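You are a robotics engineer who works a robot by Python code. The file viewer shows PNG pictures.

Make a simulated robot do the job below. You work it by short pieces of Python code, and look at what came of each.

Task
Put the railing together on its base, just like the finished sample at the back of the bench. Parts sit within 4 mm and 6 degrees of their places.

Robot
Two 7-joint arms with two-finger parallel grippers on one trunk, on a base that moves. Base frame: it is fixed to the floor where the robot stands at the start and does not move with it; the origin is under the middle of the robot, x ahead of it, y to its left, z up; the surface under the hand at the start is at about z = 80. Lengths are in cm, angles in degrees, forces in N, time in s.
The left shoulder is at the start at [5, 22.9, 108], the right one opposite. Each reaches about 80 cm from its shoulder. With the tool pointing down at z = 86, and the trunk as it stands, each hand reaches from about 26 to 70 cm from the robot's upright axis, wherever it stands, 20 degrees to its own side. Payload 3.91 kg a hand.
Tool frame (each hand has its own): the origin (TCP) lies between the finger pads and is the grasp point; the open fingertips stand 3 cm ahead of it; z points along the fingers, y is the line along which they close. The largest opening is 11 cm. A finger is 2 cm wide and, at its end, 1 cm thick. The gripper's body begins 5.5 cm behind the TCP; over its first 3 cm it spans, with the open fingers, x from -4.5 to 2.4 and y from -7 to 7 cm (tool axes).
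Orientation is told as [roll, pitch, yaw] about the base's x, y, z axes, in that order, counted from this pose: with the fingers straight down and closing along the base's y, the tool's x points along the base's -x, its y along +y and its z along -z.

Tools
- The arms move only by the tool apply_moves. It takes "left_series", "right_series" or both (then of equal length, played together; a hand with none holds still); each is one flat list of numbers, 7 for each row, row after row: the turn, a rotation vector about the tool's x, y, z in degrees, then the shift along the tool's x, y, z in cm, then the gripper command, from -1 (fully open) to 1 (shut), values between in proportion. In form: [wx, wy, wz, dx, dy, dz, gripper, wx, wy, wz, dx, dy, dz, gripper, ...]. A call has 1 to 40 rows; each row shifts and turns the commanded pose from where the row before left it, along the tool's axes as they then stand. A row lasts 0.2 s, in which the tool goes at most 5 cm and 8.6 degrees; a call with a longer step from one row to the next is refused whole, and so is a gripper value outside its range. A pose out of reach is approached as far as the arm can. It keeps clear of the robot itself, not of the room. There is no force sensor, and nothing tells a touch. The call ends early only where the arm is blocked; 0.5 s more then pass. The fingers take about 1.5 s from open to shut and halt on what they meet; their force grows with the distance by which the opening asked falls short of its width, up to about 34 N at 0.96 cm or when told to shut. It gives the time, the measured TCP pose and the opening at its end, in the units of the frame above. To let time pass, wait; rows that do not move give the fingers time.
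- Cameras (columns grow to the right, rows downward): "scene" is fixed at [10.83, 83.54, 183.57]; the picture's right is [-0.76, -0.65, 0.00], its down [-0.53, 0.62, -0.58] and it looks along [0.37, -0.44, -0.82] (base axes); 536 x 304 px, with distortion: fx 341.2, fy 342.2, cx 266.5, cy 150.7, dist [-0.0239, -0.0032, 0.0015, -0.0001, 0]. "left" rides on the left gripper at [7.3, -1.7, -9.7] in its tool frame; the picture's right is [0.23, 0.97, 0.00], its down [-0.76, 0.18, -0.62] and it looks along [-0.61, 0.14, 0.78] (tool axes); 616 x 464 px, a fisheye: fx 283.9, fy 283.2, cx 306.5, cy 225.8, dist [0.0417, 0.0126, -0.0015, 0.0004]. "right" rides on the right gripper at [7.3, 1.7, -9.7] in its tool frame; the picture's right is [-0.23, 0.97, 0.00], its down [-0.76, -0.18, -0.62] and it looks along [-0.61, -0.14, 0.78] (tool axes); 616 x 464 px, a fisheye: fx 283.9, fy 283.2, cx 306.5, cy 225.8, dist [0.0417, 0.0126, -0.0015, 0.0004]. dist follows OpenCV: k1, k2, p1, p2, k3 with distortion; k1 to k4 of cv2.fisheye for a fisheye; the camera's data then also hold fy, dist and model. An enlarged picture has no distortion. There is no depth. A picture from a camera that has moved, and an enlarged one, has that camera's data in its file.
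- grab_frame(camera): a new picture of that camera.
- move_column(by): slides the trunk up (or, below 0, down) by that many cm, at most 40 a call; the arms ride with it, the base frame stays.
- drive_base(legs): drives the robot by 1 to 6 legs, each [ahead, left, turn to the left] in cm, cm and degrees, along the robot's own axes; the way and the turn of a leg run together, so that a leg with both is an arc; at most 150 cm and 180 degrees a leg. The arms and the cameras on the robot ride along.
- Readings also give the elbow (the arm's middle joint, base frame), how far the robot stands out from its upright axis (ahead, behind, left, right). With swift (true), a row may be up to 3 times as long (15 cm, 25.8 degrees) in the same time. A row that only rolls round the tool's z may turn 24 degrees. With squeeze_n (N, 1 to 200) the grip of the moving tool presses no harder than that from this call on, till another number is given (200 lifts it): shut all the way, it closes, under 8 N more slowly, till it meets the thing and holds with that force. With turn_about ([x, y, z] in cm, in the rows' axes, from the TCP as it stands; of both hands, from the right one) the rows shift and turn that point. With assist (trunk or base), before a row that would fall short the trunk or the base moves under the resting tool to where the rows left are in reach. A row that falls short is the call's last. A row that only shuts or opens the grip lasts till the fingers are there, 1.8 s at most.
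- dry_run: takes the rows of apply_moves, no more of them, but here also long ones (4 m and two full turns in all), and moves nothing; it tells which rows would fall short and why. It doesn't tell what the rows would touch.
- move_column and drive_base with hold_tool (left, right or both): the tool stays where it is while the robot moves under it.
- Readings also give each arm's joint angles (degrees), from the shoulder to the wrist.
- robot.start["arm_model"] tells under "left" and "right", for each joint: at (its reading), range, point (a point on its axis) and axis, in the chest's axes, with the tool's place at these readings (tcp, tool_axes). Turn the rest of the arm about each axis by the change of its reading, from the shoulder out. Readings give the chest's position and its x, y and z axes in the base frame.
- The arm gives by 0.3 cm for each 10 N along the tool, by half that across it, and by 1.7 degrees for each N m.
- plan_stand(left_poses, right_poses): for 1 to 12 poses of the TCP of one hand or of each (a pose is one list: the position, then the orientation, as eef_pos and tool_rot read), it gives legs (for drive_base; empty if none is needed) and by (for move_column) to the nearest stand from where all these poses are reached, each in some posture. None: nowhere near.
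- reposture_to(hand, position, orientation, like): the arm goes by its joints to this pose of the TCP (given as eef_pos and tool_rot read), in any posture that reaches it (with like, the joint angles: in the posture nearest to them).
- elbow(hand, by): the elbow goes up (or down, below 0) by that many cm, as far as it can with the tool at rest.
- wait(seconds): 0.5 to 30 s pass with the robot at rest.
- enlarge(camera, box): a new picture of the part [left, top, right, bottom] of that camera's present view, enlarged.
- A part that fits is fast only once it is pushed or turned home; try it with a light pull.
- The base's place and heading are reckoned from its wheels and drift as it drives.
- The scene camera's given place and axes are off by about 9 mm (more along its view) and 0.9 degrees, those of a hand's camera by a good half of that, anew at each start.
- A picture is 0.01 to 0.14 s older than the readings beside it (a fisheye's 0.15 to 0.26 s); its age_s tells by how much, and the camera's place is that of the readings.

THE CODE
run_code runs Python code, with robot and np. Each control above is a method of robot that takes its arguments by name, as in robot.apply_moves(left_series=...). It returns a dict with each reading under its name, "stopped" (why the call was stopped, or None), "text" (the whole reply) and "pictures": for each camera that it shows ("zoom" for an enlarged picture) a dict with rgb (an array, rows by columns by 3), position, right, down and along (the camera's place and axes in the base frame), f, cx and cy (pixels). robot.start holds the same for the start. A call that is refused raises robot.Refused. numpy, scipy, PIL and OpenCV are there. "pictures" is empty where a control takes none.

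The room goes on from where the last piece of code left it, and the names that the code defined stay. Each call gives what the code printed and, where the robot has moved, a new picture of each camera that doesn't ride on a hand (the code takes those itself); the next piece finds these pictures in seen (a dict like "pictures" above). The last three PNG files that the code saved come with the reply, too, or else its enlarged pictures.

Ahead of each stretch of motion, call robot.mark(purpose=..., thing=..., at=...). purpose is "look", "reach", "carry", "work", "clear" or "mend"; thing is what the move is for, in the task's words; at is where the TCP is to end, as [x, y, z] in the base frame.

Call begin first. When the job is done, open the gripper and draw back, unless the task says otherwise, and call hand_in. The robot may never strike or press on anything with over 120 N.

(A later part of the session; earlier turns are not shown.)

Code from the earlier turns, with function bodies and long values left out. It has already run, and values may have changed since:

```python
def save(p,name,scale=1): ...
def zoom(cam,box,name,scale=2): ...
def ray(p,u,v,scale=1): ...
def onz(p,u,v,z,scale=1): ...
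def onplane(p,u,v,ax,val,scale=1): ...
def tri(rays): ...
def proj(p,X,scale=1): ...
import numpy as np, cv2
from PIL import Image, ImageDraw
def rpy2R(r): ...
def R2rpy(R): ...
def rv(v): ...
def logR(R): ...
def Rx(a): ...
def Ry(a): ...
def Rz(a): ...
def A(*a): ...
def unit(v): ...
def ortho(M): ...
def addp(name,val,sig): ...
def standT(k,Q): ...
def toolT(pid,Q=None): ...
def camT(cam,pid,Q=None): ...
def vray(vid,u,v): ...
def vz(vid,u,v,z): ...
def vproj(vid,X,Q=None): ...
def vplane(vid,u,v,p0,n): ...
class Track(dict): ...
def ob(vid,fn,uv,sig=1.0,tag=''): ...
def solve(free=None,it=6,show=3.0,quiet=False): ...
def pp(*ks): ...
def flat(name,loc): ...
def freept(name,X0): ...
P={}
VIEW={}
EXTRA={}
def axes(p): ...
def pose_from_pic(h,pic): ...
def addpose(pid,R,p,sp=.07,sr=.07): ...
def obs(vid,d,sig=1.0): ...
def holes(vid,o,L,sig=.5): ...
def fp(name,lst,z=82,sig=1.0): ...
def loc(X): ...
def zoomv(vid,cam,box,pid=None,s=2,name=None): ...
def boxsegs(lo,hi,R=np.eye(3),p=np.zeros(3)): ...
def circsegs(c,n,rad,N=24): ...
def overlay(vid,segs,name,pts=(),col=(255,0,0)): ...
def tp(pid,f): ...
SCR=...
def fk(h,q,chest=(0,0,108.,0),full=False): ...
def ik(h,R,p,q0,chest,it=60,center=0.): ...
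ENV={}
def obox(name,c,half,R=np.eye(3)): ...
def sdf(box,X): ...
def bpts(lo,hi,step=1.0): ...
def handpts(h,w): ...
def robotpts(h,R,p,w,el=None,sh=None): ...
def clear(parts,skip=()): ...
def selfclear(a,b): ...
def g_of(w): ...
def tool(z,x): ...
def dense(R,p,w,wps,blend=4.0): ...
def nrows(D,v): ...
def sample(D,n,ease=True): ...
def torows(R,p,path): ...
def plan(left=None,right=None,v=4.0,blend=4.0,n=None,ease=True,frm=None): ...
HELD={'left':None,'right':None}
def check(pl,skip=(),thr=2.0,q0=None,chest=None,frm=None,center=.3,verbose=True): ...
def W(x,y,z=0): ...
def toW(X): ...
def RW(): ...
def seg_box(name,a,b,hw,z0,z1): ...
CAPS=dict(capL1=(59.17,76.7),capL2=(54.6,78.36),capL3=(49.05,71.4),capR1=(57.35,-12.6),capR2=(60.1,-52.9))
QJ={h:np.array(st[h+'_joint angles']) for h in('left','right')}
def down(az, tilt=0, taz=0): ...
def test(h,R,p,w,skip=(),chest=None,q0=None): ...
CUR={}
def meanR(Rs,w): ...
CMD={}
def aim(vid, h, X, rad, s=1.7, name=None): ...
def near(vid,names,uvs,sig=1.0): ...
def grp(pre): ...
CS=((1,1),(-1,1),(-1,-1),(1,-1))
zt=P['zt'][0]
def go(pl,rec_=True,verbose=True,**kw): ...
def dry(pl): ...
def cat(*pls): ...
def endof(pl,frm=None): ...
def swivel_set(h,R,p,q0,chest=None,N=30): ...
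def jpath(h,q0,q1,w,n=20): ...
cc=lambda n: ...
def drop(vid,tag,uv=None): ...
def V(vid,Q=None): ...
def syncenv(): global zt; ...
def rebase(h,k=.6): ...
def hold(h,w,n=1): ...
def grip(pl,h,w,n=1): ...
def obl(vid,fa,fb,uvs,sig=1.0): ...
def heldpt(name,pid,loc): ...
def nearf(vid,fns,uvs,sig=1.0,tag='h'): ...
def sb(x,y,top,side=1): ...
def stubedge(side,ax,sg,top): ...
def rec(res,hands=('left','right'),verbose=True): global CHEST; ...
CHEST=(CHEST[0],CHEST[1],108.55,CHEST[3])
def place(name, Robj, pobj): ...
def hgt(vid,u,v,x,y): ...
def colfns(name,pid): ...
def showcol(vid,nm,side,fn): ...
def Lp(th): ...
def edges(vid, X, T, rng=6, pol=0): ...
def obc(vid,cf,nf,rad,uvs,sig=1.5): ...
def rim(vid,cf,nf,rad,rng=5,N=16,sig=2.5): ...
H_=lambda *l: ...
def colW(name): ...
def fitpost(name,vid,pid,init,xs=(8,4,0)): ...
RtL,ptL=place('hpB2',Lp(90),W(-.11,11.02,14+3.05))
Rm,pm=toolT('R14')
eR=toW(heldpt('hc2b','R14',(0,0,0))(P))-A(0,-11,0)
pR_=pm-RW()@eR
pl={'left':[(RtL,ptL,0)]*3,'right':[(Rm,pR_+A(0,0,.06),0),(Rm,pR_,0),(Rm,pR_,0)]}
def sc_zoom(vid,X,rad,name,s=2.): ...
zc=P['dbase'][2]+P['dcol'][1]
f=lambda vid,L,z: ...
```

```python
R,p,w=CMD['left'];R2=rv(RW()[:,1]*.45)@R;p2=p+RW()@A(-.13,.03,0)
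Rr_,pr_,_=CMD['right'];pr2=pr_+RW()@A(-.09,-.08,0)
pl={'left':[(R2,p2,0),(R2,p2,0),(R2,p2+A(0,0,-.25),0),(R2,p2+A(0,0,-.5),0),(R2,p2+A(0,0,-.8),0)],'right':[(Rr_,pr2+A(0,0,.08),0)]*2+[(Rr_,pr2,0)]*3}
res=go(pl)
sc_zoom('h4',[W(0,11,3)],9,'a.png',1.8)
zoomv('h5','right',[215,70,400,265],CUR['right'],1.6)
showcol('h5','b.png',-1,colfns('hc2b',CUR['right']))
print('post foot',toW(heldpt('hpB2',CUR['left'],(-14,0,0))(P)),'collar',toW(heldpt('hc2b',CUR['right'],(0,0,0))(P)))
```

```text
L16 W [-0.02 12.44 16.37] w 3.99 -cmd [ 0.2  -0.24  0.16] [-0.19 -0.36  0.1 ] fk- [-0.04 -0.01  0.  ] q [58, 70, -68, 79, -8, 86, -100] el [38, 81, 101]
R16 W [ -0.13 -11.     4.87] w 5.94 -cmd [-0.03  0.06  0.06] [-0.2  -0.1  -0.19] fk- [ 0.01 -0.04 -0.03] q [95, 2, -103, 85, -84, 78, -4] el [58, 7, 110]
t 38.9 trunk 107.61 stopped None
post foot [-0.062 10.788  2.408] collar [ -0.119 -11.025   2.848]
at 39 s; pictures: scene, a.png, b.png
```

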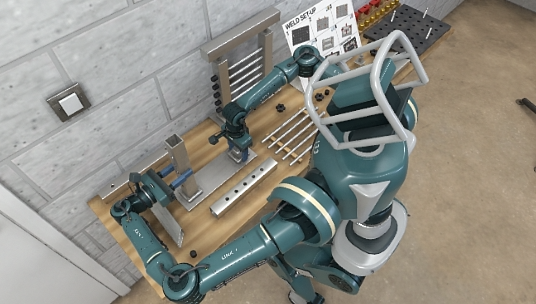

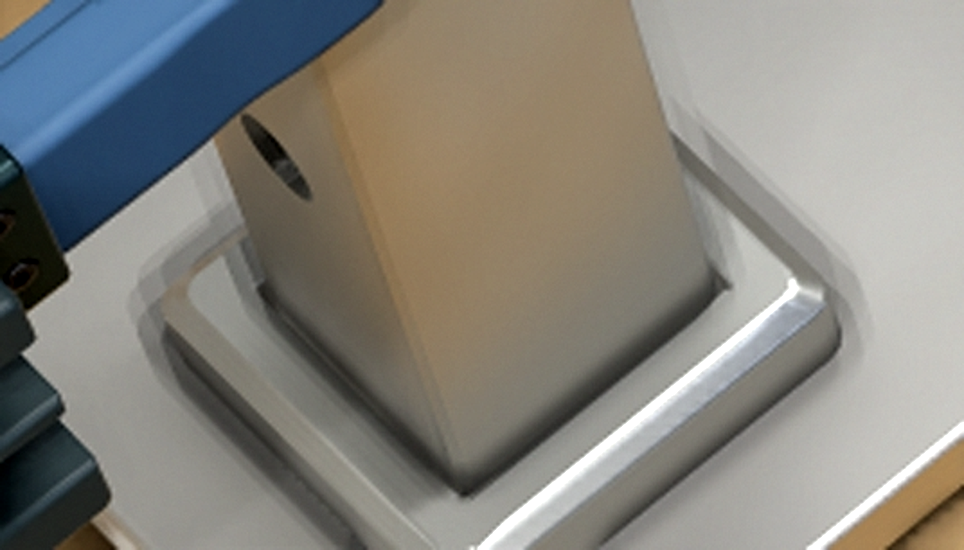

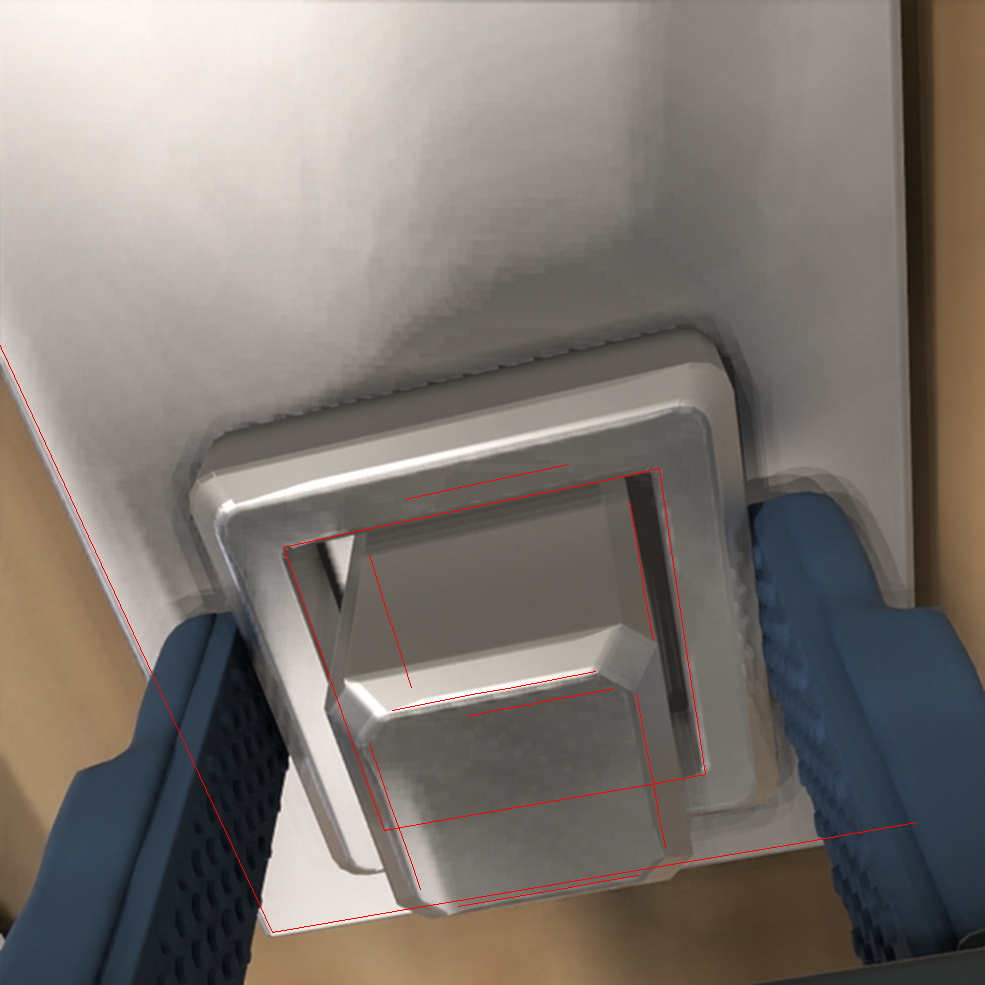

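```python
print(obl('h5',*stubedge(-1,'y',1,1),[(390,715),(590,677)],2),obl('h5',*stubedge(-1,'x',-1,1),[(366,750),(417,893)],3),obl('h5',*stubedge(-1,'x',1,1),[(634,705),(663,855)],2),obl('h5',*stubedge(-1,'y',-1,1),[(453,913),(642,882)],2))
print(obl('h5','base_frT','base_flT',[(3,367),(148,680)],2),obl('h5','base_brT','base_blT',[(896,20),(912,590)],2),obl('h5','base_brT','base_frT',[(273,936),(823,847)],2))
solve(it=5);syncenv()
colR=toW(heldpt('hc2b','R16',(0,0,0))(P));print('collar',colR)
HELD['right']=None;obox('col2',W(0,-11,2),(3,3,.75),RW())
R,p,_=CMD['right'];CMD['right']=(R,p,5.94)
pl0=hold('right',7.4)
Ra=down(90+P['postA'][2]);pa=A(*P['postA'][:2],zt+3.5)
Rl,pl_,_=CMD['left'];Rm,pm=toolT(CUR['left']);Rl2=rv(RW()[:,1]*-.4)@Rl;pl2=A(*(.3*pl_[:2]+.7*pm[:2]),pm[2]-1.1-.55)
pl=plan(right=[(R,p+A(0,0,6.5),7.4),(Ra,pa+A(.5,-.5,7.5),6.4),(Ra,pa,6.)],left=[(Rl2,pl2)],frm=endof(pl0),v=3.5,blend=2.5)
check(pl,skip=('table','stubL','col1',('base','held')),thr=2.0)
robot.mark(purpose='clear',thing='right collar',at=list(p))
go(pl0,rec_=False)
robot.mark(purpose='work',thing='left post pushed home; right hand reaches the right post',at=list(pl2))
res=go(pl)
print('post foot',toW(heldpt('hpB2',CUR['left'],(-14,0,0))(P)))
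sc_zoom('i1',[W(0,11,3),W(0,-11,3)],12,'a.png',2.2)
```

```text
[4. 4.] [-5. -5.] [-4. -3.] [6. 7.]
[-6. -6.] [0. 1.] [-4. -8.]
rms 0.60 n 791 []
collar [ -0.088 -11.002   2.786]
rows 10 ikerr {'left': 0.0, 'right': 0.0} self 6.1 ('held', 'cam', 5)
  near: ['r col2-finger 0.6@0', 'r postA-finger 0.9@7', 'r base-finger 1.7@0', 'r stubR-finger 1.9@0']
  left q end [55.0, 68.0, -66.0, 78.0, -9.0, 87.0, -101.0] margin [112.0, 77.0, 79.0, 65.0, 155.0, 28.0, 71.0] elbow [38.0, 80.0, 101.0]
  right q end [95.0, -13.0, -103.0, 89.0, -84.0, 76.0, 15.0] margin [67.0, 10.0, 44.0, 54.0, 80.0, 32.0, 157.0] elbow [56.0, 16.0, 110.0]
L17 W [-0.06 12.47 15.37] w 3.99 -cmd [ 0.02 -0.04  0.65] [-0.39  0.    0.01] fk- [ 0.   -0.07  0.  ] q [57, 69, -68, 78, -8, 87, -101] el [38, 81, 101]
R17 W [-11.66  -3.31   3.43] w 5.98 -cmd [ 0.13 -0.02 -0.07] [ 0.09 -0.03 -0.11] fk- [-0.03  0.03 -0.  ] q [95, -13, -103, 88, -85, 76, 15] el [57, 16, 110]
t 43.1 trunk 107.61 stopped None
post foot [-0.091 10.761  1.412]
at 43 s; pictures: scene, a.png
```

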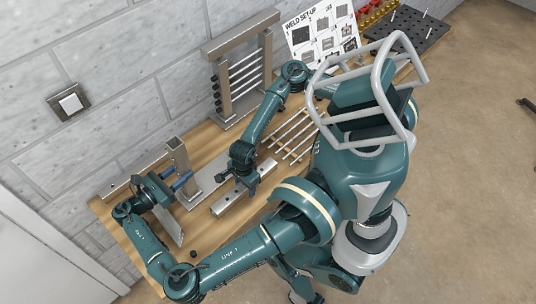

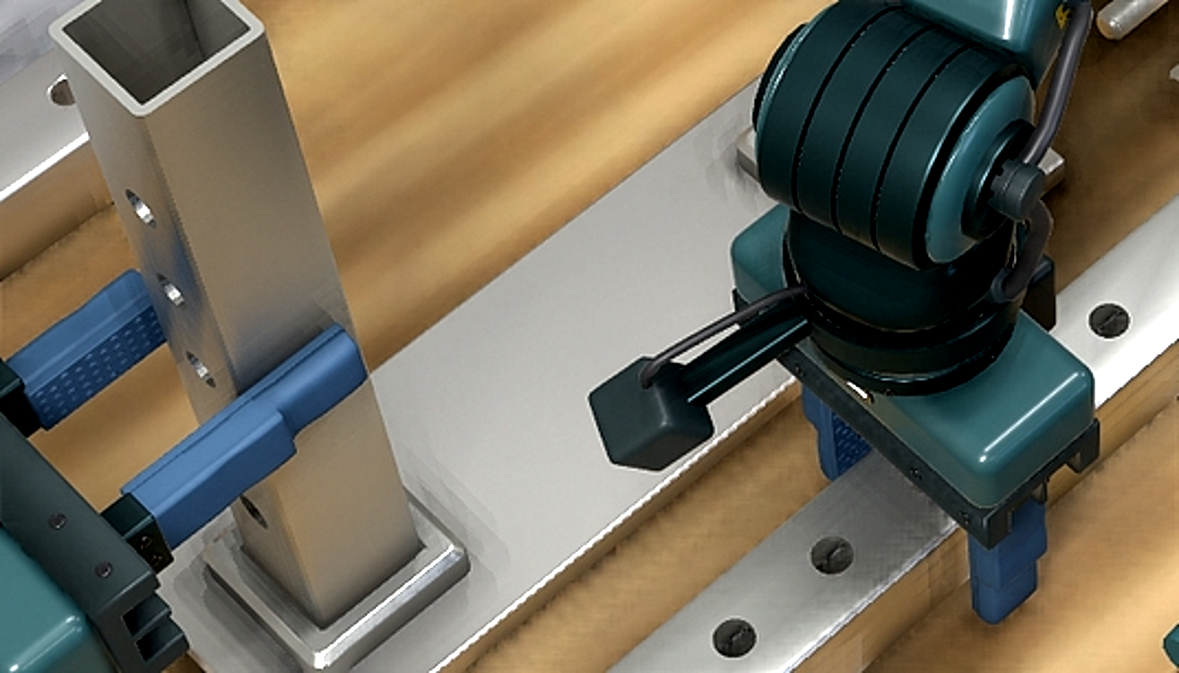

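```python
R,p,_=CMD['left'];Rr_,pr_,_=CMD['right']
zs=[-.3,-.3,.3,1.0,1.0,1.0]
pl={'left':[(R,p+A(0,0,z),0) for z in zs],'right':[(Rr_,pr_,0)]*len(zs)}
robot.mark(purpose='work',thing='left post: press and light pull',at=list(p))
res=go(pl)
print('post foot',toW(heldpt('hpB2',CUR['left'],(-14,0,0))(P)))
sc_zoom('i2',[W(0,11,3),W(0,-11,3)],12,'a.png',2.2)
a,b=[cv2.cvtColor(VIEW[v]['pic']['rgb'],cv2.COLOR_RGB2GRAY).astype(np.float32) for v in('i1','i2')]
print('top shift',cv2.phaseCorrelate(a[0:80,10:140],b[0:80,10:140]),'collar',cv2.phaseCorrelate(a[250:305,130:230],b[250:305,130:230]))
```

```text
L18 W [-0.02 12.32 15.73] w 3.99 -cmd [ 0.05 -0.19  0.01] [ 0.28  0.03 -0.03] fk- [-0.06 -0.07  0.05] q [57, 69, -68, 79, -8, 86, -100] el [38, 81, 101]
R18 W [-11.68  -3.35   3.43] w 4.01 -cmd [ 0.11 -0.07 -0.07] [ 0.05 -0.03  0.03] fk- [-0.02  0.01 -0.03] q [95, -13, -103, 89, -85, 76, 15] el [57, 16, 110]
t 44.7 trunk 107.55 stopped None
post foot [-0.067 10.774  1.754]
top shift ((-0.47045021018901423, -0.02056047785596604), 0.1340620666080051) collar ((0.013632774762442068, -0.0019513719303105859), 0.9986853728294373)
at 45 s; pictures: scene, a.png
```

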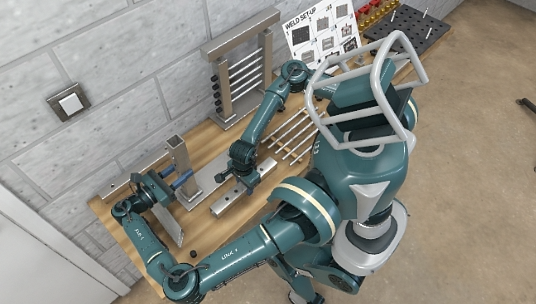

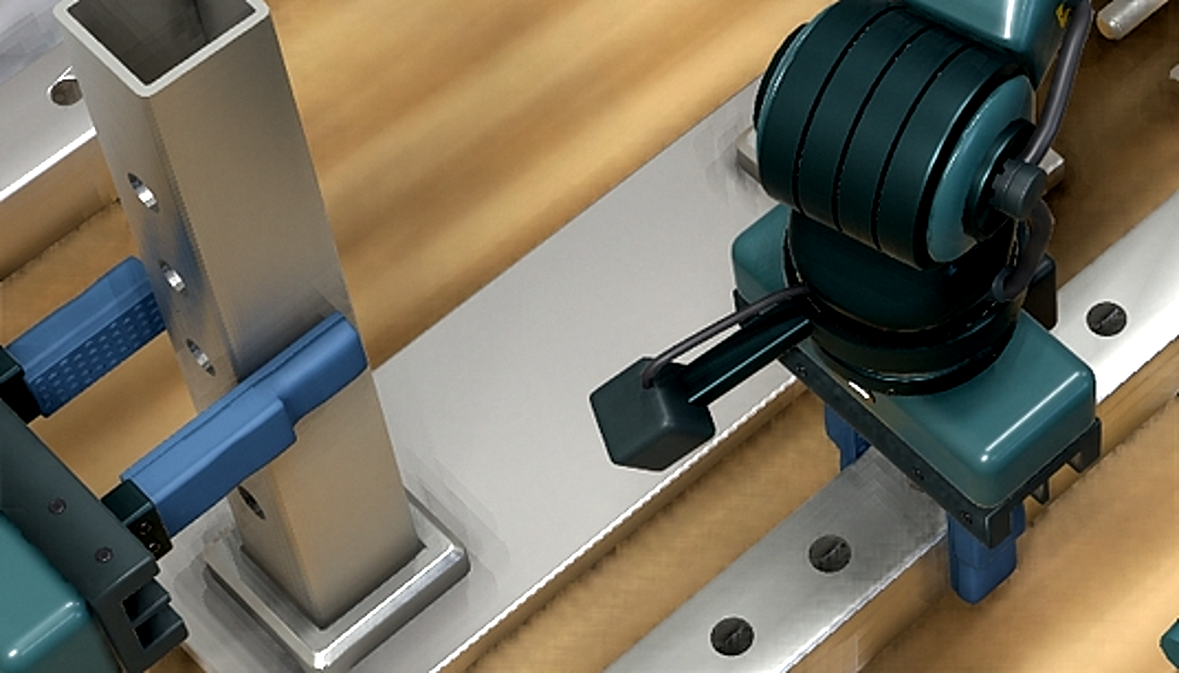

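```python
R,p,_=CMD['left'];rebase('right',.8)
robot.mark(purpose='work',thing='left post down on the base',at=list(p+A(0,0,-.6)))
pd=p+A(0,0,-.6)
go({'left':[(R,p+A(0,0,-.3),0),(R,pd,0),(R,pd,0)]},rec_=False)
robot.mark(purpose='clear',thing='left post',at=list(pd))
res=go({'left':[(R,pd,6.2)]})
HELD['left']=None;obox('postL',W(0,11,15.35),(2,2,14),RW());del ENV['postA']
HELD['right']=dict(w=4.,pts=bpts((-14,-2,-.6),(14,2,3.4),1.3))
pp('capL1','capL2','capL3','hcap')
zoomv('j1','left',[215,0,420,290],CUR['left'],1.)
fitpost('hpB3','j1',CUR['left'],P['hpB2'])
sc_zoom('j2',[W(0,11,3),W(0,11,29)],10,'a.png',2.2)
```

```text
L19 W [ 0.07 12.4  15.22] w 6.18 -cmd [ 0.14 -0.12  0.11] [-0.29  0.    0.05] fk- [-0.   -0.01  0.02] q [57, 68, -68, 78, -8, 87, -101] el [38, 80, 101]
R19 W [-11.67  -3.34   3.44] w 4.01 -cmd [ 0.03  0.   -0.  ] [-0.02  0.    0.01] fk- [-0.01  0.03 -0.02] q [95, -13, -103, 88, -85, 76, 15] el [57, 16, 110]
t 47.0 trunk 107.61 stopped None
capL1 [59.635 77.131] +- [0.123 0.089]
capL2 [55.085 78.802] +- [0.118 0.087]
capL3 [49.495 71.885] +- [0.112 0.09 ]
hcap [1.708] +- [0.13]
hpB3 [ 0.192  0.053  1.465  0.041 -0.435 -0.136] +- [0.028 0.02  0.035 0.294 0.649 0.184]
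foot [-0.002 10.779  1.44 ] top [ 0.04  11.096 29.439]
at 47 s; pictures: scene, c.png, a.png
```

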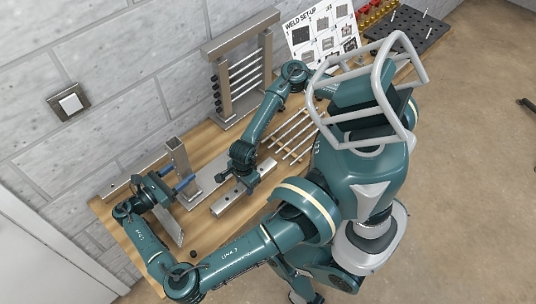

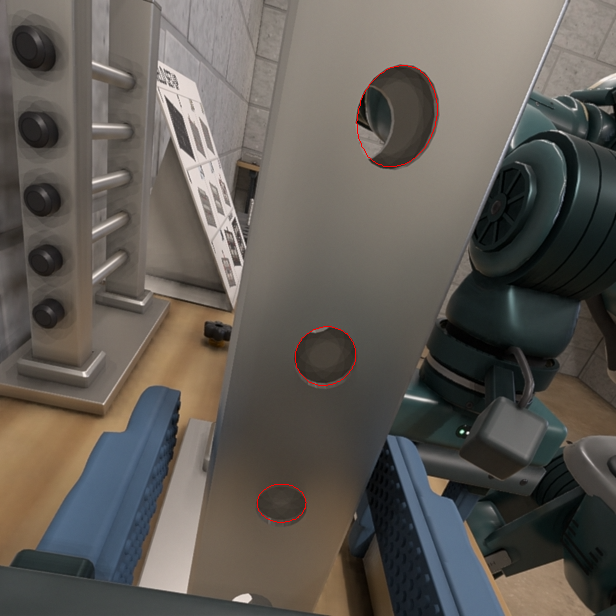

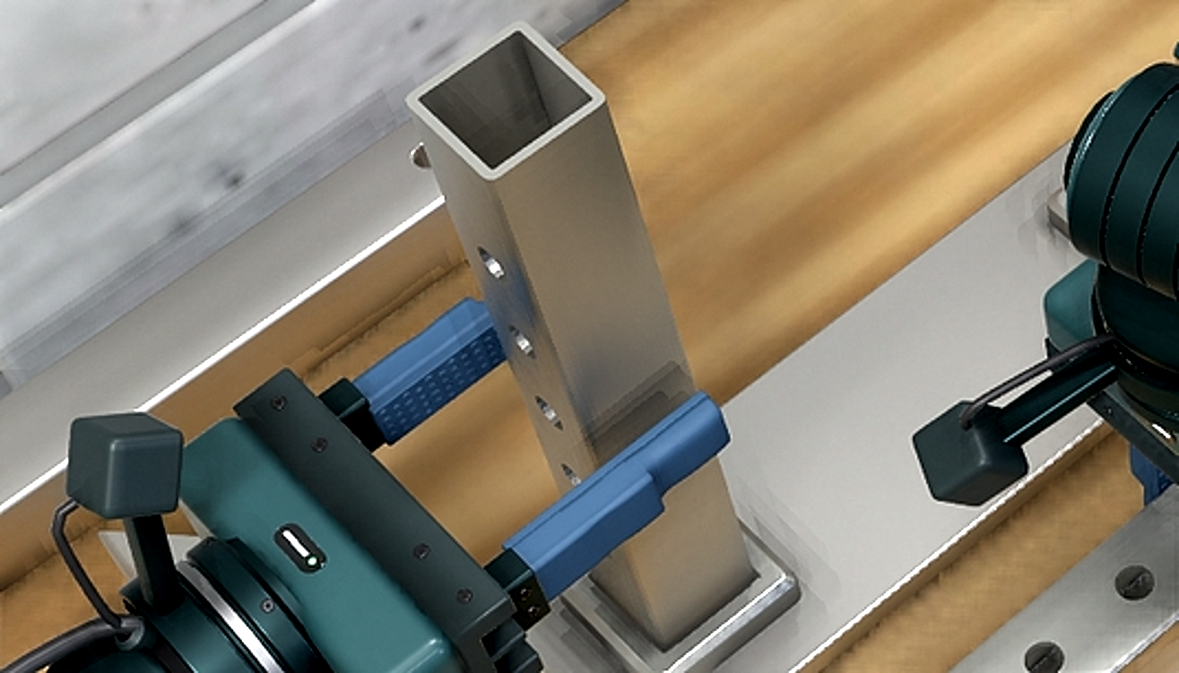

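```python
def wobj(name,loc):
    # object given in W: x,y,z,rx,ry,rz
    def f(Q):
        e=Q[name];b=Q['base'];l=loc(Q) if callable(loc) else loc
        return A(b[0],b[1],Q['zt'][0])+Rz(b[2])@(e[:3]+rv(e[3:])@A(*l))
    return f
addp('pL',[0,11,1.35,0,0,0],A(.15,.15,.1,.1,.1,1))
PL=lambda *l:wobj('pL',l)
for f,uv in zip(SCR,[(279,403),(319,445),(421,551),(464,595)]): ob('j2',tp('L19',f),uv,.6,'screw')
ob('j2',tp('L19',lambda Q:Q['led']),(314,560),.6,'led')
addp('pin',1.72,.1)
def inner(name): return [wobj(name,lambda Q,sx=sx,sy=sy:(sx*Q['pin'][0],sy*Q['pin'][0],28)) for sx,sy in CS]
nearf('j2',inner('pL'),[(416,99),(518,35),(593,98),(492,168)],1.)
nearf('j2',[PL(0,2,6+4*i) for i in range(5)],[(490,262),(519,339),(547,410)],1.)
for k in [k for k in EXTRA if k.endswith('_j1')]: del EXTRA[k]
solve(it=4,quiet=True)
print([rim('j1',PL(0,2,z),PL(0,3,z),lambda Q:Q['rhole'][0],8) for z in(22,18,14)])
solve(it=6);pp('pL','pin','pose_L19','cam_scene','cam_left','base','zt','dbase')
syncenv()
def Rp(th): return RW()@Rx(th)@down(90)
capP=lambda n:A(*P[n],zt)
Rc=RW()@down(270,20,90)
def capgrasp(n,R): return capP(n)+A(0,0,.25+.95*np.sqrt(max(0,1-R[2,2]**2)))-R[:,2]*3
pg=capgrasp('capL3',Rc);print(toW(pg))
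for n in CAPS: obox(n,capP(n)+A(0,0,1.05),(1.05,1.05,1.05))
R,p,_=CMD['left']
pL=[(R,p+RW()@A(0,6.5,0),6.2),(Lp(55),W(-7,24,14),5),(Lp(5),W(-15,23,11),4.2),(Rc,pg-Rc[:,2]*4,4)]
pR=[(None,CMD['right'][1]+A(0,0,5)),(Rp(25),W(-11,-7,17)),(Rp(62),W(-6,-11,23.5)),(Rp(90),W(0,-12.45,23)),(Rp(90),W(0,-12.45,20.3))]
pl=plan(left=pL,right=pR,v=3.4,blend=3)
check(pl,thr=3,skip=(('table','held'),));dry(pl)
```

```text
j2 0:1 3:7 2:2 1:3
j2 4:4 3:4 2:4
[13, 14, 12]
rms 0.62 n 854 []
pL [ 0.043 10.989  1.412 -0.023 -0.029 -0.259] +- [0.051 0.047 0.049 0.089 0.087 0.572]
pin [1.671] +- [0.023]
pose_L19 [ 0.002 -0.029 -0.023  0.003  0.002  0.002] +- [0.035 0.035 0.039 0.05  0.049 0.049]
cam_scene [-0.523  0.403 -1.577  0.334  0.597 -0.116] +- [0.158 0.176 0.103 0.081 0.073 0.056]
cam_left [ 0.069 -0.055 -0.671  0.147  0.152 -0.066] +- [0.014 0.026 0.039 0.061 0.056 0.05 ]
base [64.805 47.06  -4.319] +- [0.018 0.021 0.057]
zt [80.037] +- [0.038]
dbase [15.92   4.924  1.313] +- [0.017 0.011 0.023]
[-17.144  22.598   3.394]
rows 22 ikerr {'left': 0.0, 'right': 0.0} self 6.2 ('finger', 'cam', 0)
  near: ['r stubR-held 0.9@21', 'l postL-finger 1.0@0', 'l mitreL-finger 1.1@20', 'r mitre1-elbow 1.3@21', 'r table-finger 1.4@0', 'r mitre1-upper 2.3@21', 'l capL3-finger 2.4@21']
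  left q end [54.0, 94.0, -61.0, 140.0, -109.0, 97.0, -48.0] margin [104.0, 47.0, 79.0, 4.0, 55.0, 16.0, 71.0] elbow [27.0, 83.0, 109.0]
  right q end [52.0, 35.0, -59.0, 112.0, -64.0, 27.0, -49.0] margin [69.0, 10.0, 45.0, 22.0, 73.0, 36.0, 123.0] elbow [49.0, -10.0, 92.0]
dry: every row is in reach
at 47 s; pictures: scene
```

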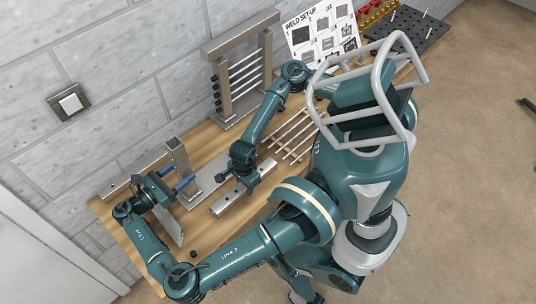

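```python
def swivel(h,q,R,p,dz,chest=None):
    chest=chest or CHEST;q=np.array(q,float);z0=fk(h,q,chest,True)[2][3][2]
    for _ in range(300):
        Rt,pt,pts,axs=fk(h,q,chest,True);J=np.vstack([np.cross(axs,pt-pts).T,axs.T*20]);nv=np.linalg.svd(J)[2][-1]
        ez=np.cross(axs[:3],pts[3]-pts[:3])[:,2]@nv[:3]
        if abs(pts[3][2]-z0)>=abs(dz): break
        q2,e=ik(h,R,p,q+nv*np.sign(ez*dz)*1.,chest)
        if e>.05: break
        q=q2
    return q
pg=capgrasp('capL1',Rc)
pL=[(R,p+RW()@A(0,6.5,0),6.2),(Lp(55),W(-4,26,15),5),(Lp(5),W(-7,28.5,12),4.2),(Rc,pg-Rc[:,2]*4,4)]
pl=plan(left=pL,right=pR,v=3.4,blend=3)
for dz in(6,10):
    q0=dict(QJ);q0['right']=swivel('right',QJ['right'],*CMD['right'][:2],dz);print(np.round(q0['right']),fk('right',q0['right'],CHEST,True)[2][3])
    check(pl,thr=3,skip=(('table','held'),),q0=q0)
for cen in(0,1): check({'right':pl['right']},thr=3,skip=(('table','held'),),center=cen)
```

```text
[ 108.  -18. -114.   89.  -70.   62.   12.] [ 54.637  17.729 115.88 ]
rows 22 ikerr {'left': 0.0, 'right': 0.0} self 6.2 ('finger', 'cam', 0)
  near: ['r stubR-held 0.9@21', 'l postL-finger 1.0@0', 'r table-finger 1.4@0', 'l mitreL-finger 1.9@21', 'r mitre1-elbow 2.2@21', 'l capL1-finger 2.4@21', 'l postL-cam 2.6@21', 'l endL-finger 2.7@21', 'l capL2-finger 2.7@21']
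  left q end [74.0, 82.0, -78.0, 115.0, -111.0, 97.0, -63.0] margin [92.0, 61.0, 69.0, 29.0, 53.0, 14.0, 71.0] elbow [33.0, 83.0, 106.0]
  right q end [55.0, 36.0, -61.0, 112.0, -61.0, 25.0, -51.0] margin [60.0, 7.0, 35.0, 22.0, 77.0, 46.0, 121.0] elbow [49.0, -10.0, 93.0]
[ 118.  -22. -122.   89.  -56.   53.    6.] [ 52.077  19.994 119.761]
rows 22 ikerr {'left': 0.0, 'right': 0.01} self 6.2 ('finger', 'cam', 0)
  near: ['r stubR-held 0.9@21', 'l postL-finger 1.0@0', 'r table-finger 1.4@0', 'l mitreL-finger 1.9@21', 'l capL1-finger 2.4@21', 'l postL-cam 2.6@21', 'l endL-finger 2.7@21', 'l capL2-finger 2.7@21', 'r mitre1-elbow 2.8@21']
  left q end [74.0, 82.0, -78.0, 115.0, -111.0, 97.0, -63.0] margin [92.0, 61.0, 69.0, 29.0, 53.0, 14.0, 71.0] elbow [33.0, 83.0, 106.0]
  right q end [56.0, 36.0, -63.0, 112.0, -58.0, 24.0, -53.0] margin [53.0, 3.0, 28.0, 22.0, 80.0, 53.0, 119.0] elbow [49.0, -10.0, 94.0]
rows 22 ikerr {'right': 0.01} self 5.2 ('finger', 'held', 3)
  near: ['r stubR-held 0.9@21', 'r mitre1-elbow 1.4@21', 'r table-finger 1.4@0', 'r mitre1-upper 2.4@21']
  right q end [53.0, 35.0, -59.0, 112.0, -64.0, 26.0, -49.0] margin [69.0, 10.0, 45.0, 22.0, 73.0, 37.0, 123.0] elbow [49.0, -10.0, 92.0]
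rows 22 ikerr {'right': 0.01} self 5.2 ('finger', 'held', 3)
  near: ['r stubR-held 0.9@21', 'r mitre1-elbow 1.2@21', 'r table-finger 1.4@0', 'r mitre1-upper 2.2@21']
  right q end [52.0, 35.0, -58.0, 112.0, -64.0, 27.0, -49.0] margin [68.0, 10.0, 46.0, 22.0, 73.0, 35.0, 123.0] elbow [49.0, -10.0, 92.0]
at 47 s; pictures: none, as the robot has not moved
```

```python
pl1=plan(left=pL,right=[(None,CMD['right'][1]+A(0,0,5)),(Rp(10),W(-11,-6,17))],v=3.4,blend=3)
q1,f1=check(pl1,thr=3,skip=(('table','held'),))
Rh,ph=Rp(90),W(0,-12.45,23.5)
qe,e=ik('right',Rh,ph,A(55,36,-61,112,-61,25,-51),CHEST)
for dz in(12,18,24):
    q2=swivel('right',qe,Rh,ph,dz);print(np.round(q2),fk('right',q2,CHEST,True)[2][3])
    pj=jpath('right',q1['right'],q2,4,12)
    print(np.round([toW(x[1]) for x in pj['right']][1::2],1).tolist())
    print([min((round(float(d),1),k) for k,d in clear(dict(robotpts('right',R_,p_,4),held=(HELD['right']['pts']@R_.T+p_,0))).items()) for R_,p_,w in pj['right']][1::2])
    check(plan(right=[(Rh,W(0,-12.45,15))],frm={'right':(Rh,ph,0)}),q0=dict(q1,right=q2),frm=f1,skip=('stubR','col2','base'),thr=5)
```

```text
rows 22 ikerr {'left': 0.0, 'right': 0.0} self 6.1 ('finger', 'cam', 0)
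  near: ['r table-finger 0.7@0', 'l postL-finger 1.0@0', 'l mitreL-finger 1.9@21', 'l capL1-finger 2.4@21', 'l postL-cam 2.6@21', 'l endL-finger 2.7@21', 'l capL2-finger 2.7@21']
  left q end [74.0, 82.0, -78.0, 115.0, -111.0, 97.0, -63.0] margin [92.0, 61.0, 69.0, 29.0, 53.0, 14.0, 71.0] elbow [33.0, 83.0, 106.0]
  right q end [108.0, -0.0, -90.0, 100.0, -75.0, 77.0, 15.0] margin [62.0, 10.0, 44.0, 44.0, 79.0, 35.0, 157.0] elbow [56.0, 9.0, 117.0]
[  91.   41.  -98.  113.   27.   15. -121.] [ 51.783 -12.135 107.542]
[[-14.1, -6.9, 17.3], [-15.6, -7.1, 19.5], [-14.6, -7.1, 22.5], [-11.0, -7.6, 24.9], [-5.7, -9.3, 25.5], [0.0, -12.5, 23.5]]
[(6.9, ('bar2', 'held')), (7.4, ('table', 'held')), (8.4, ('table', 'held')), (9.6, ('stubR', 'held')), (6.5, ('stubR', 'held')), (4.2, ('stubR', 'held'))]
rows 3 ikerr {'right': 0.0} self 23.3 ('cam', 'held', 0)
  near: ['r table-held 1.0@2']
  right q end [75.0, 40.0, -95.0, 109.0, 18.0, 17.0, -125.0] margin [85.0, 63.0, 50.0, 32.0, 140.0, 98.0, 47.0] elbow [51.0, -12.0, 101.0]
[ 106.   37. -116.  113.   61.   24. -148.] [ 52.1   -10.666 113.658]
[[-15.1, -8.2, 16.8], [-17.5, -8.9, 19.2], [-16.8, -8.5, 22.6], [-12.8, -8.3, 25.3], [-6.5, -9.4, 25.9], [0.0, -12.5, 23.5]]
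[(6.6, ('bar1', 'held')), (6.4, ('bar0', 'held')), (8.5, ('table', 'held')), (10.4, ('sample', 'wrist2')), (7.3, ('stubR', 'held')), (4.2, ('stubR', 'held'))]
rows 3 ikerr {'right': 0.01} self 23.3 ('cam', 'held', 0)
  near: ['r table-held 1.0@2']
  right q end [86.0, 38.0, -109.0, 109.0, 47.0, 23.0, -149.0] margin [71.0, 61.0, 33.0, 32.0, 107.0, 92.0, 23.0] elbow [53.0, -11.0, 105.0]
[ 118.   30. -133.  113.   78.   36. -158.] [ 51.945  -7.471 119.591]
[[-15.6, -9.4, 16.0], [-18.7, -10.7, 17.9], [-18.7, -10.2, 21.2], [-14.8, -9.2, 24.2], [-7.9, -9.5, 25.2], [0.0, -12.5, 23.5]]
[(6.7, ('bar1', 'held')), (5.0, ('bar0', 'held')), (7.6, ('bar0', 'held')), (9.7, ('table', 'held')), (7.9, ('stubR', 'held')), (4.2, ('stubR', 'held'))]
rows 3 ikerr {'right': 0.0} self 23.3 ('cam', 'held', 0)
  near: ['r table-held 1.0@2']
  right q end [96.0, 34.0, -122.0, 109.0, 64.0, 30.0, -161.0] margin [59.0, 55.0, 18.0, 32.0, 90.0, 81.0, 11.0] elbow [54.0, -9.0, 109.0]
at 47 s; pictures: none, as the robot has not moved
```

```python
plL=plan(left=pL,v=3.6,blend=3);n=len(plL['left'])
plR=plan(right=[(None,CMD['right'][1]+A(0,0,5)),(Rp(12),W(-11,-6,15.5))],n=9,blend=2)
pl1={'left':plL['left'],'right':[CMD['right']]*(n-9)+plR['right']}
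q1,f1=check(pl1,thr=2,skip=(('table','held'),))
robot.mark(purpose='reach',thing='first black cap; right hand lifts the right post',at=list(pg))
res=go(pl1)
Rh,ph=Rp(90),W(0,-12.45,22)
qe,e=ik('right',Rh,ph,A(55,36,-61,112,-61,25,-51),CHEST);q2=swivel('right',qe,Rh,ph,10);print(np.round(q2),fk('right',q2,CHEST,True)[2][3])
pj=jpath('right',QJ['right'],q2,4,16)
print([min((round(float(d),1),k) for k,d in clear(dict(robotpts('right',R_,p_,4),held=(HELD['right']['pts']@R_.T+p_,0))).items()) for R_,p_,w in pj['right']])
```

```text
rows 21 ikerr {'left': 0.0, 'right': 0.0} self 6.2 ('finger', 'cam', 0)
  near: ['r table-finger 0.5@0', 'l postL-finger 1.0@0', 'l mitreL-finger 1.9@20']
  left q end [74.0, 82.0, -78.0, 115.0, -111.0, 97.0, -63.0] margin [92.0, 61.0, 69.0, 29.0, 53.0, 14.0, 71.0] elbow [33.0, 83.0, 106.0]
  right q end [103.0, 1.0, -89.0, 102.0, -81.0, 77.0, 16.0] margin [67.0, 10.0, 44.0, 42.0, 76.0, 33.0, 156.0] elbow [57.0, 8.0, 115.0]
L20 W [-7.24 27.07  7.29] w 4.0 -cmd [ 0.16 -0.18  0.14] [-0.13  0.01 -0.15] fk- [-0.05 -0.06 -0.03] q [69, 82, -72, 115, -112, 98, -63] el [33, 82, 106]
R20 W [-11.05  -5.88  15.69] w 4.01 -cmd [-0.04  0.12  0.19] [-0.31  0.31  0.16] fk- [-0.06 -0.02  0.02] q [103, 0, -89, 102, -80, 77, 16] el [57, 9, 115]
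t 52.0 trunk 107.84 stopped None
[  82.   41.  -92.  113.    9.   14. -108.] [ 51.503 -12.205 104.485]
[(6.6, ('bar2', 'held')), (6.0, ('bar2', 'held')), (5.8, ('bar1', 'held')), (5.9, ('bar1', 'held')), (5.9, ('table', 'held')), (5.9, ('table', 'held')), (6.1, ('table', 'held')), (6.6, ('table', 'held')), (7.2, ('table', 'held')), (7.9, ('table', 'held')), (7.7, ('stubR', 'held')), (6.5, ('stubR', 'held')), (5.2, ('stubR', 'held')), (4.1, ('stubR', 'held')), (3.5, ('stubR', 'held')), (2.6, ('stubR', 'held'))]
at 52 s; pictures: scene
```

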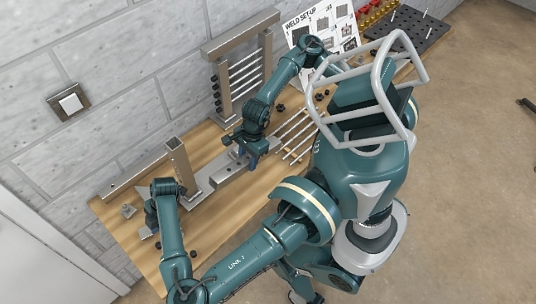

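```python
Rh,ph=Rp(90),W(0,-12.45,23.3)
q2,e=ik('right',Rh,ph,q2,CHEST)
robot.mark(purpose='carry',thing='right post onto the right stub',at=list(W(0,-12.45,15.4)))
res=robot.reposture_to(hand='right',position=list(ph),orientation=list(R2rpy(Rh)),like=list(q2))
CMD['right']=(Rh,ph,0);rec(res)
zoomv('k1','right',[200,0,405,290],CUR['right'],1.)
fitpost('hpA','k1',CUR['right'],A(0,0,1.45,0,0,0))
sc_zoom('k2',[W(0,-11,2),W(0,-11,12)],12,'a.png',2)
aim('k3','left',[capP('capL1')+A(0,0,1)],75,1.6,'b.png')
```

```text
solution.py:74: UserWarning: Gimbal lock detected. Setting third angle to zero since it is not possible to uniquely determine all angles.
L21 W [-7.23 27.08  7.26] w 4.0 -cmd [ 0.18 -0.17  0.11] [-0.16  0.08 -0.14] fk- [-0.09 -0.06 -0.02] q [71, 82, -76, 115, -112, 97, -62] el [33, 83, 107]
R21 W [ -0.01 -12.42  23.35] w 4.01 -cmd [-0.01  0.03  0.05] [-0.18  0.27  0.25] fk- [-0.02 -0.05  0.  ] q [84, 41, -92, 113, 10, 14, -106] el [52, -12, 106]
t 55.7 trunk 108.24 stopped None
hpA [ 0.014  0.004  1.486 -0.003 -0.789  0.023] +- [0.033 0.02  0.039 0.294 0.741 0.185]
foot [ -0.079 -11.179   9.359] top [  0.057 -10.696  37.355]
at 56 s; pictures: scene, c.png, a.png, b.png
```

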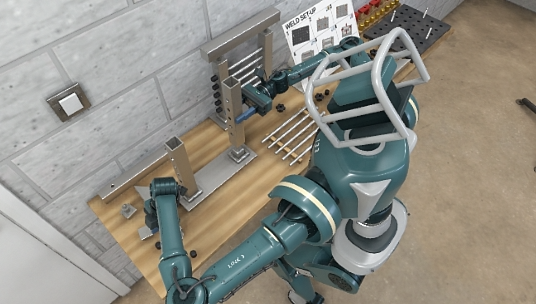

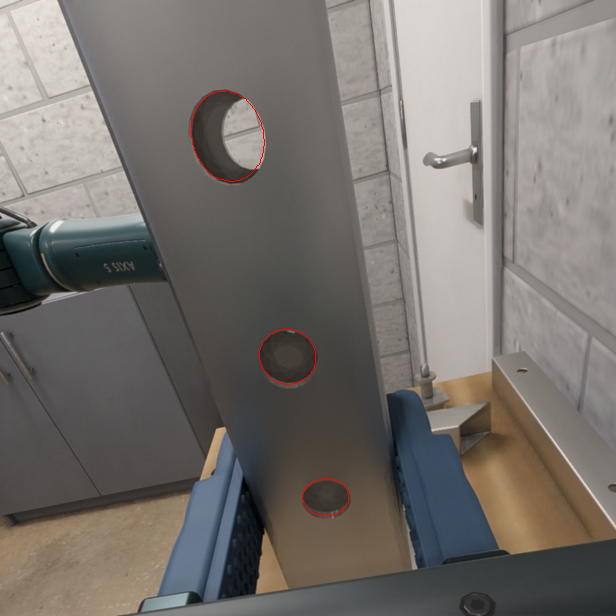

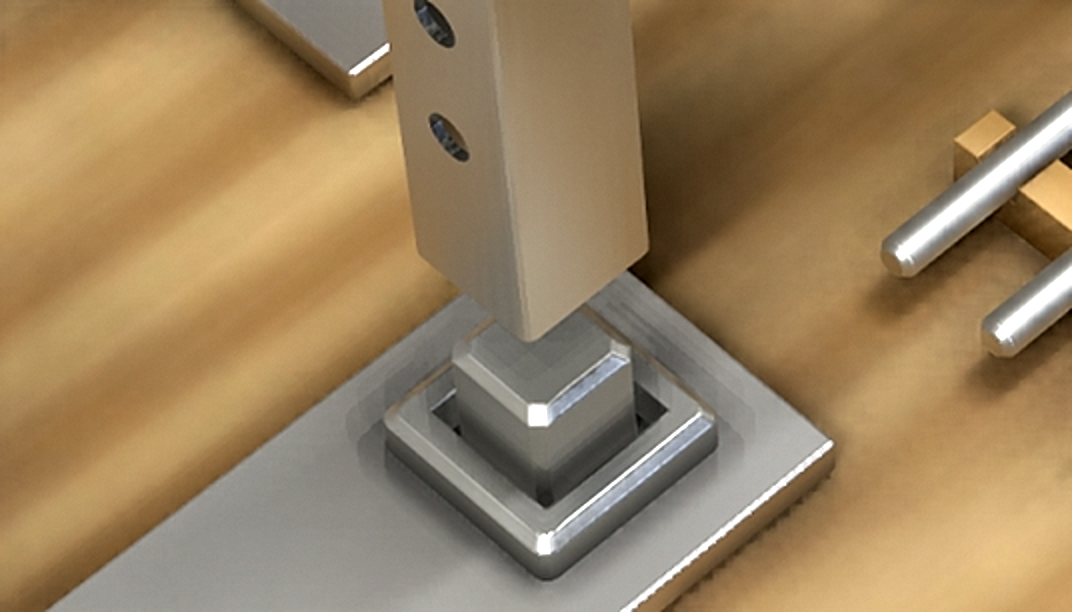

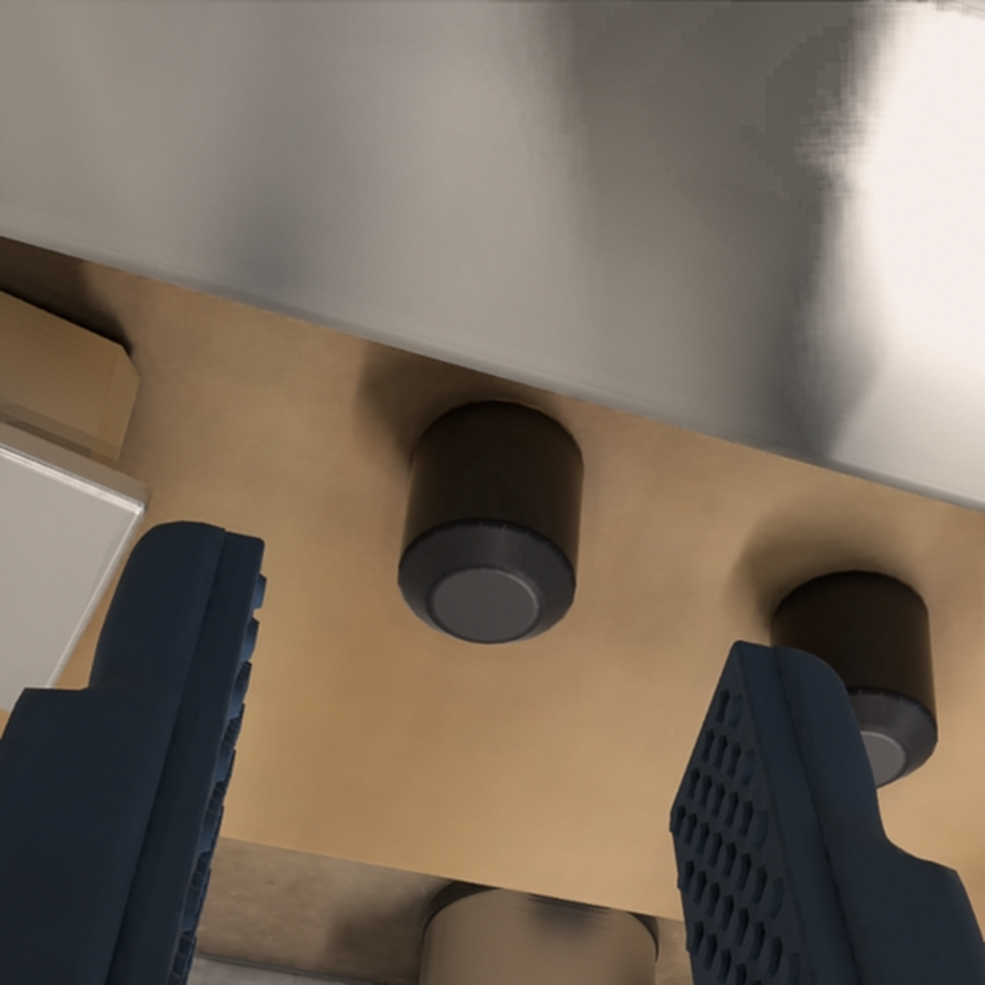

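```python
import warnings;warnings.filterwarnings('ignore')
H_=lambda *l:heldpt('hpA','R21',l)
ob('k2',H_(-8,0,2),(449,137),.8,'h');ob('k2',H_(-4,0,2),(434,22),.8,'h')
print(obl('k2',H_(-14,-2,-2),H_(-14,-2,2),[(540,336),(645,252)],1.2),obl('k2',H_(-14,-2,2),H_(-14,2,2),[(422,257),(516,336)],1.2))
addp('colR',[-.088,-11,0],A(.06,.06,.5))
nearf('k2',colW('colR'),[(546,509),(669,411),(429,410)],1.)
obs('k2',dict(base_frT=(836,444)),1.2)
print(obl('k2','base_frT','base_flT',[(630,605),(820,452)],1.5),obl('k2','base_brT','base_blT',[(60,603),(455,297)],1.5))
addp('dcap',[1.05,.62,1.85],A(.1,.1,.4))
def capf(n,z): return lambda Q:A(*Q[n],Q['zt'][0]+(z(Q) if callable(z) else z))
def obcap(vid,n,bot,sh,top):
    up=capf(n,9.)
    if bot: obc(vid,capf(n,0.),up,lambda Q:Q['dcap'][0],bot,2)
    if sh: obc(vid,capf(n,lambda Q:Q['dcap'][2]),up,lambda Q:Q['dcap'][0],sh,2)
    if top: obc(vid,capf(n,lambda Q:Q['hcap'][0]),up,lambda Q:Q['dcap'][1],top,2)
obcap('k3','capL1',[(414,452),(440,418),(497,401),(555,421),(581,456)],[(398,574),(430,532),(488,520),(550,543),(577,588)],[(430,600),(484,567),(539,608),(484,642)])
obcap('k3','capL2',[(778,607),(810,579),(852,570),(900,582),(927,612)],[(860,688),(905,698),(937,735)],None)
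solve(it=8)
pp('hpA','colR','capL1','capL2','hcap','dcap','zt','pose_L21','pose_R21')
print('foot',toW(H_(-14,0,0)(P)),'top',toW(H_(14,0,0)(P)))
```

```text
[1. 1.] [-6. -6.]
k2 1:2 2:0 0:1
[2. 1.] [-1.  2.]
rms 0.63 n 944 []
hpA [ 0.04   0.007  1.493  0.039 -0.197  0.037] +- [0.028 0.018 0.04  0.275 0.268 0.147]
colR [ -0.086 -11.016   0.046] +- [0.033 0.031 0.4  ]
capL1 [59.567 77.247] +- [0.041 0.05 ]
capL2 [55.014 78.883] +- [0.047 0.053]
hcap [2.024] +- [0.035]
dcap [0.955 0.581 1.759] +- [0.017 0.017 0.025]
zt [80.04] +- [0.034]
pose_L21 [-0.03  -0.021 -0.02  -0.003  0.003  0.003] +- [0.039 0.041 0.04  0.05  0.05  0.05 ]
pose_R21 [ 0.002  0.009 -0.005  0.002 -0.004  0.001] +- [0.037 0.039 0.041 0.05  0.05  0.05 ]
foot [ -0.079 -11.019   9.375] top [  0.063 -10.827  37.374]
at 56 s; pictures: none, as the robot has not moved
```

```python
syncenv();rebase('right',.7);rebase('left',.7)
def capgrasp(n,R,gap=.25):
    tz=gap+.95*np.sqrt(max(0,1-R[2,2]**2));c=capP(n)+A(0,0,1.0)
    return c+R[:,2]*(1.0-tz)/-R[2,2]-R[:,2]*3
pg=capgrasp('capL1',Rc)
Rt,pt=place('hpA',Rp(90),W(-.085,-11.01,14))
pl=plan(right=[(Rt,pt+A(0,0,7)),(Rt,pt+A(0,0,2.3))],left=[(Rc,pg,3.6)],v=1.0,blend=.3)
check(pl,thr=2,skip=('stubR','col2'))
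robot.mark(purpose='carry',thing='right post onto the right stub; left hand grips the first cap',at=list(pt+A(0,0,1.4)))
res=go(grip(pl,'left',0))
print('post foot',toW(heldpt('hpA',CUR['right'],(-14,0,0))(P)))
sc_zoom('l1',[W(0,-11,3)],9,'a.png',1.8)
aim('l2','left',[capP('capL1')+A(0,0,1)],55,1.3,'b.png')
```

```text
rows 10 ikerr {'left': 0.0, 'right': 0.0} self 23.2 ('cam', 'held', 0)
  near: ['l table-finger 0.3@9', 'l capL1-finger 0.6@9', 'l capL2-finger 0.7@7', 'l endL-finger 0.7@9', 'r base-held 1.0@9', 'l mitreL-finger 1.7@9']
  left q end [69.0, 82.0, -80.0, 112.0, -115.0, 90.0, -63.0] margin [99.0, 65.0, 67.0, 29.0, 49.0, 19.0, 109.0] elbow [32.0, 83.0, 106.0]
  right q end [68.0, 40.0, -86.0, 109.0, -4.0, 16.0, -106.0] margin [87.0, 63.0, 55.0, 31.0, 156.0, 99.0, 65.0] elbow [50.0, -12.0, 99.0]
L22 W [-7.41 28.86  3.4 ] w 1.74 -cmd [0.09 0.02 0.01] [ 0.12 -0.24 -0.16] fk- [-0.01 -0.07 -0.  ] q [67, 82, -78, 112, -115, 90, -63] el [32, 83, 106]
R22 W [ -0.13 -12.53  16.72] w 4.01 -cmd [-0.04 -0.02  0.47] [ 0.17 -0.66 -0.14] fk- [-0.05  0.05 -0.01] q [73, 40, -91, 110, 10, 16, -118] el [51, -12, 101]
t 58.7 trunk 108.07 stopped None
post foot [  0.043 -10.985   2.775]
at 59 s; pictures: scene, a.png, b.png
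```

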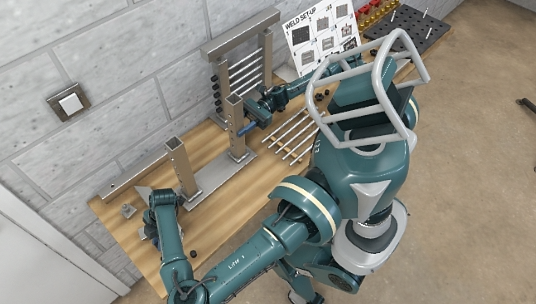

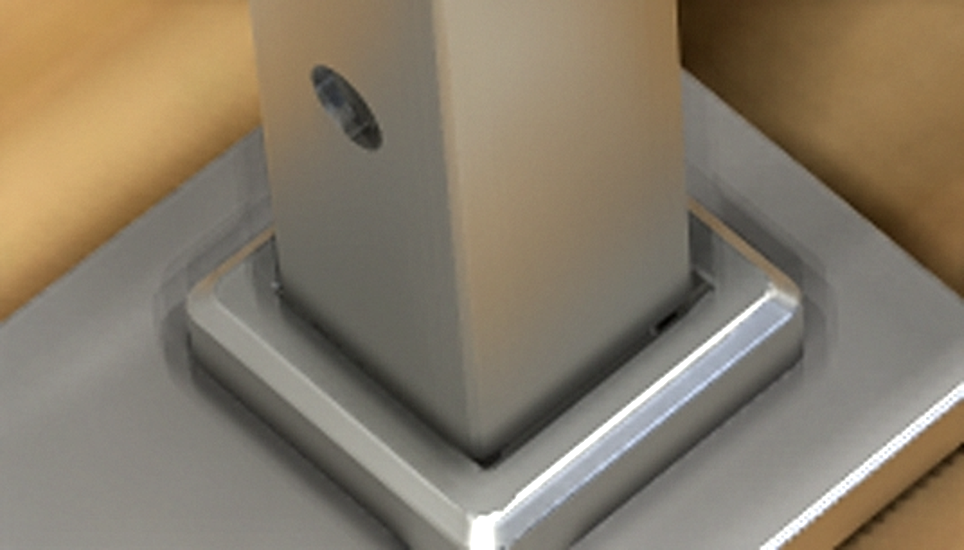

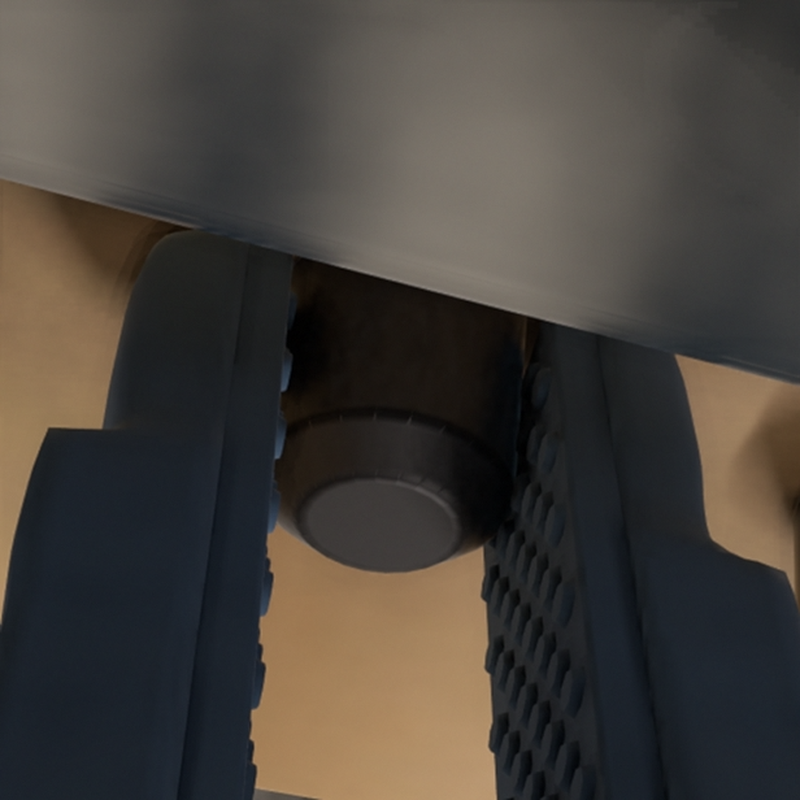

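```python
R,p,_=CMD['right'];R2=rv(RW()[:,1]*.4)@R;p2=p+RW()@A(-.1,0,0)
robot.mark(purpose='mend',thing='right post caught on the collar rim',at=list(p2))
res=go({'right':[(R2,p2+A(0,0,z),0) for z in(.65,.7,.7,.4,.15,-.1)]})
print('post foot',toW(heldpt('hpA',CUR['right'],(-14,0,0))(P)))
sc_zoom('l3',[W(0,-11,3)],9,'a.png',1.8)
```

```text
L23 W [-7.41 28.86  3.41] w 1.75 -cmd [0.09 0.02 0.02] [ 0.12 -0.24 -0.16] fk- [-0.01 -0.07 -0.01] q [67, 82, -78, 112, -115, 90, -63] el [32, 83, 106]
R23 W [ -0.14 -12.58  16.72] w 4.01 -cmd [ 0.05 -0.08  0.57] [ 0.14 -1.12 -0.04] fk- [-0.05  0.04 -0.  ] q [73, 40, -91, 110, 10, 16, -118] el [51, -12, 101]
t 60.3 trunk 108.08 stopped None
post foot [  0.041 -11.03    2.776]
at 60 s; pictures: scene, a.png
```

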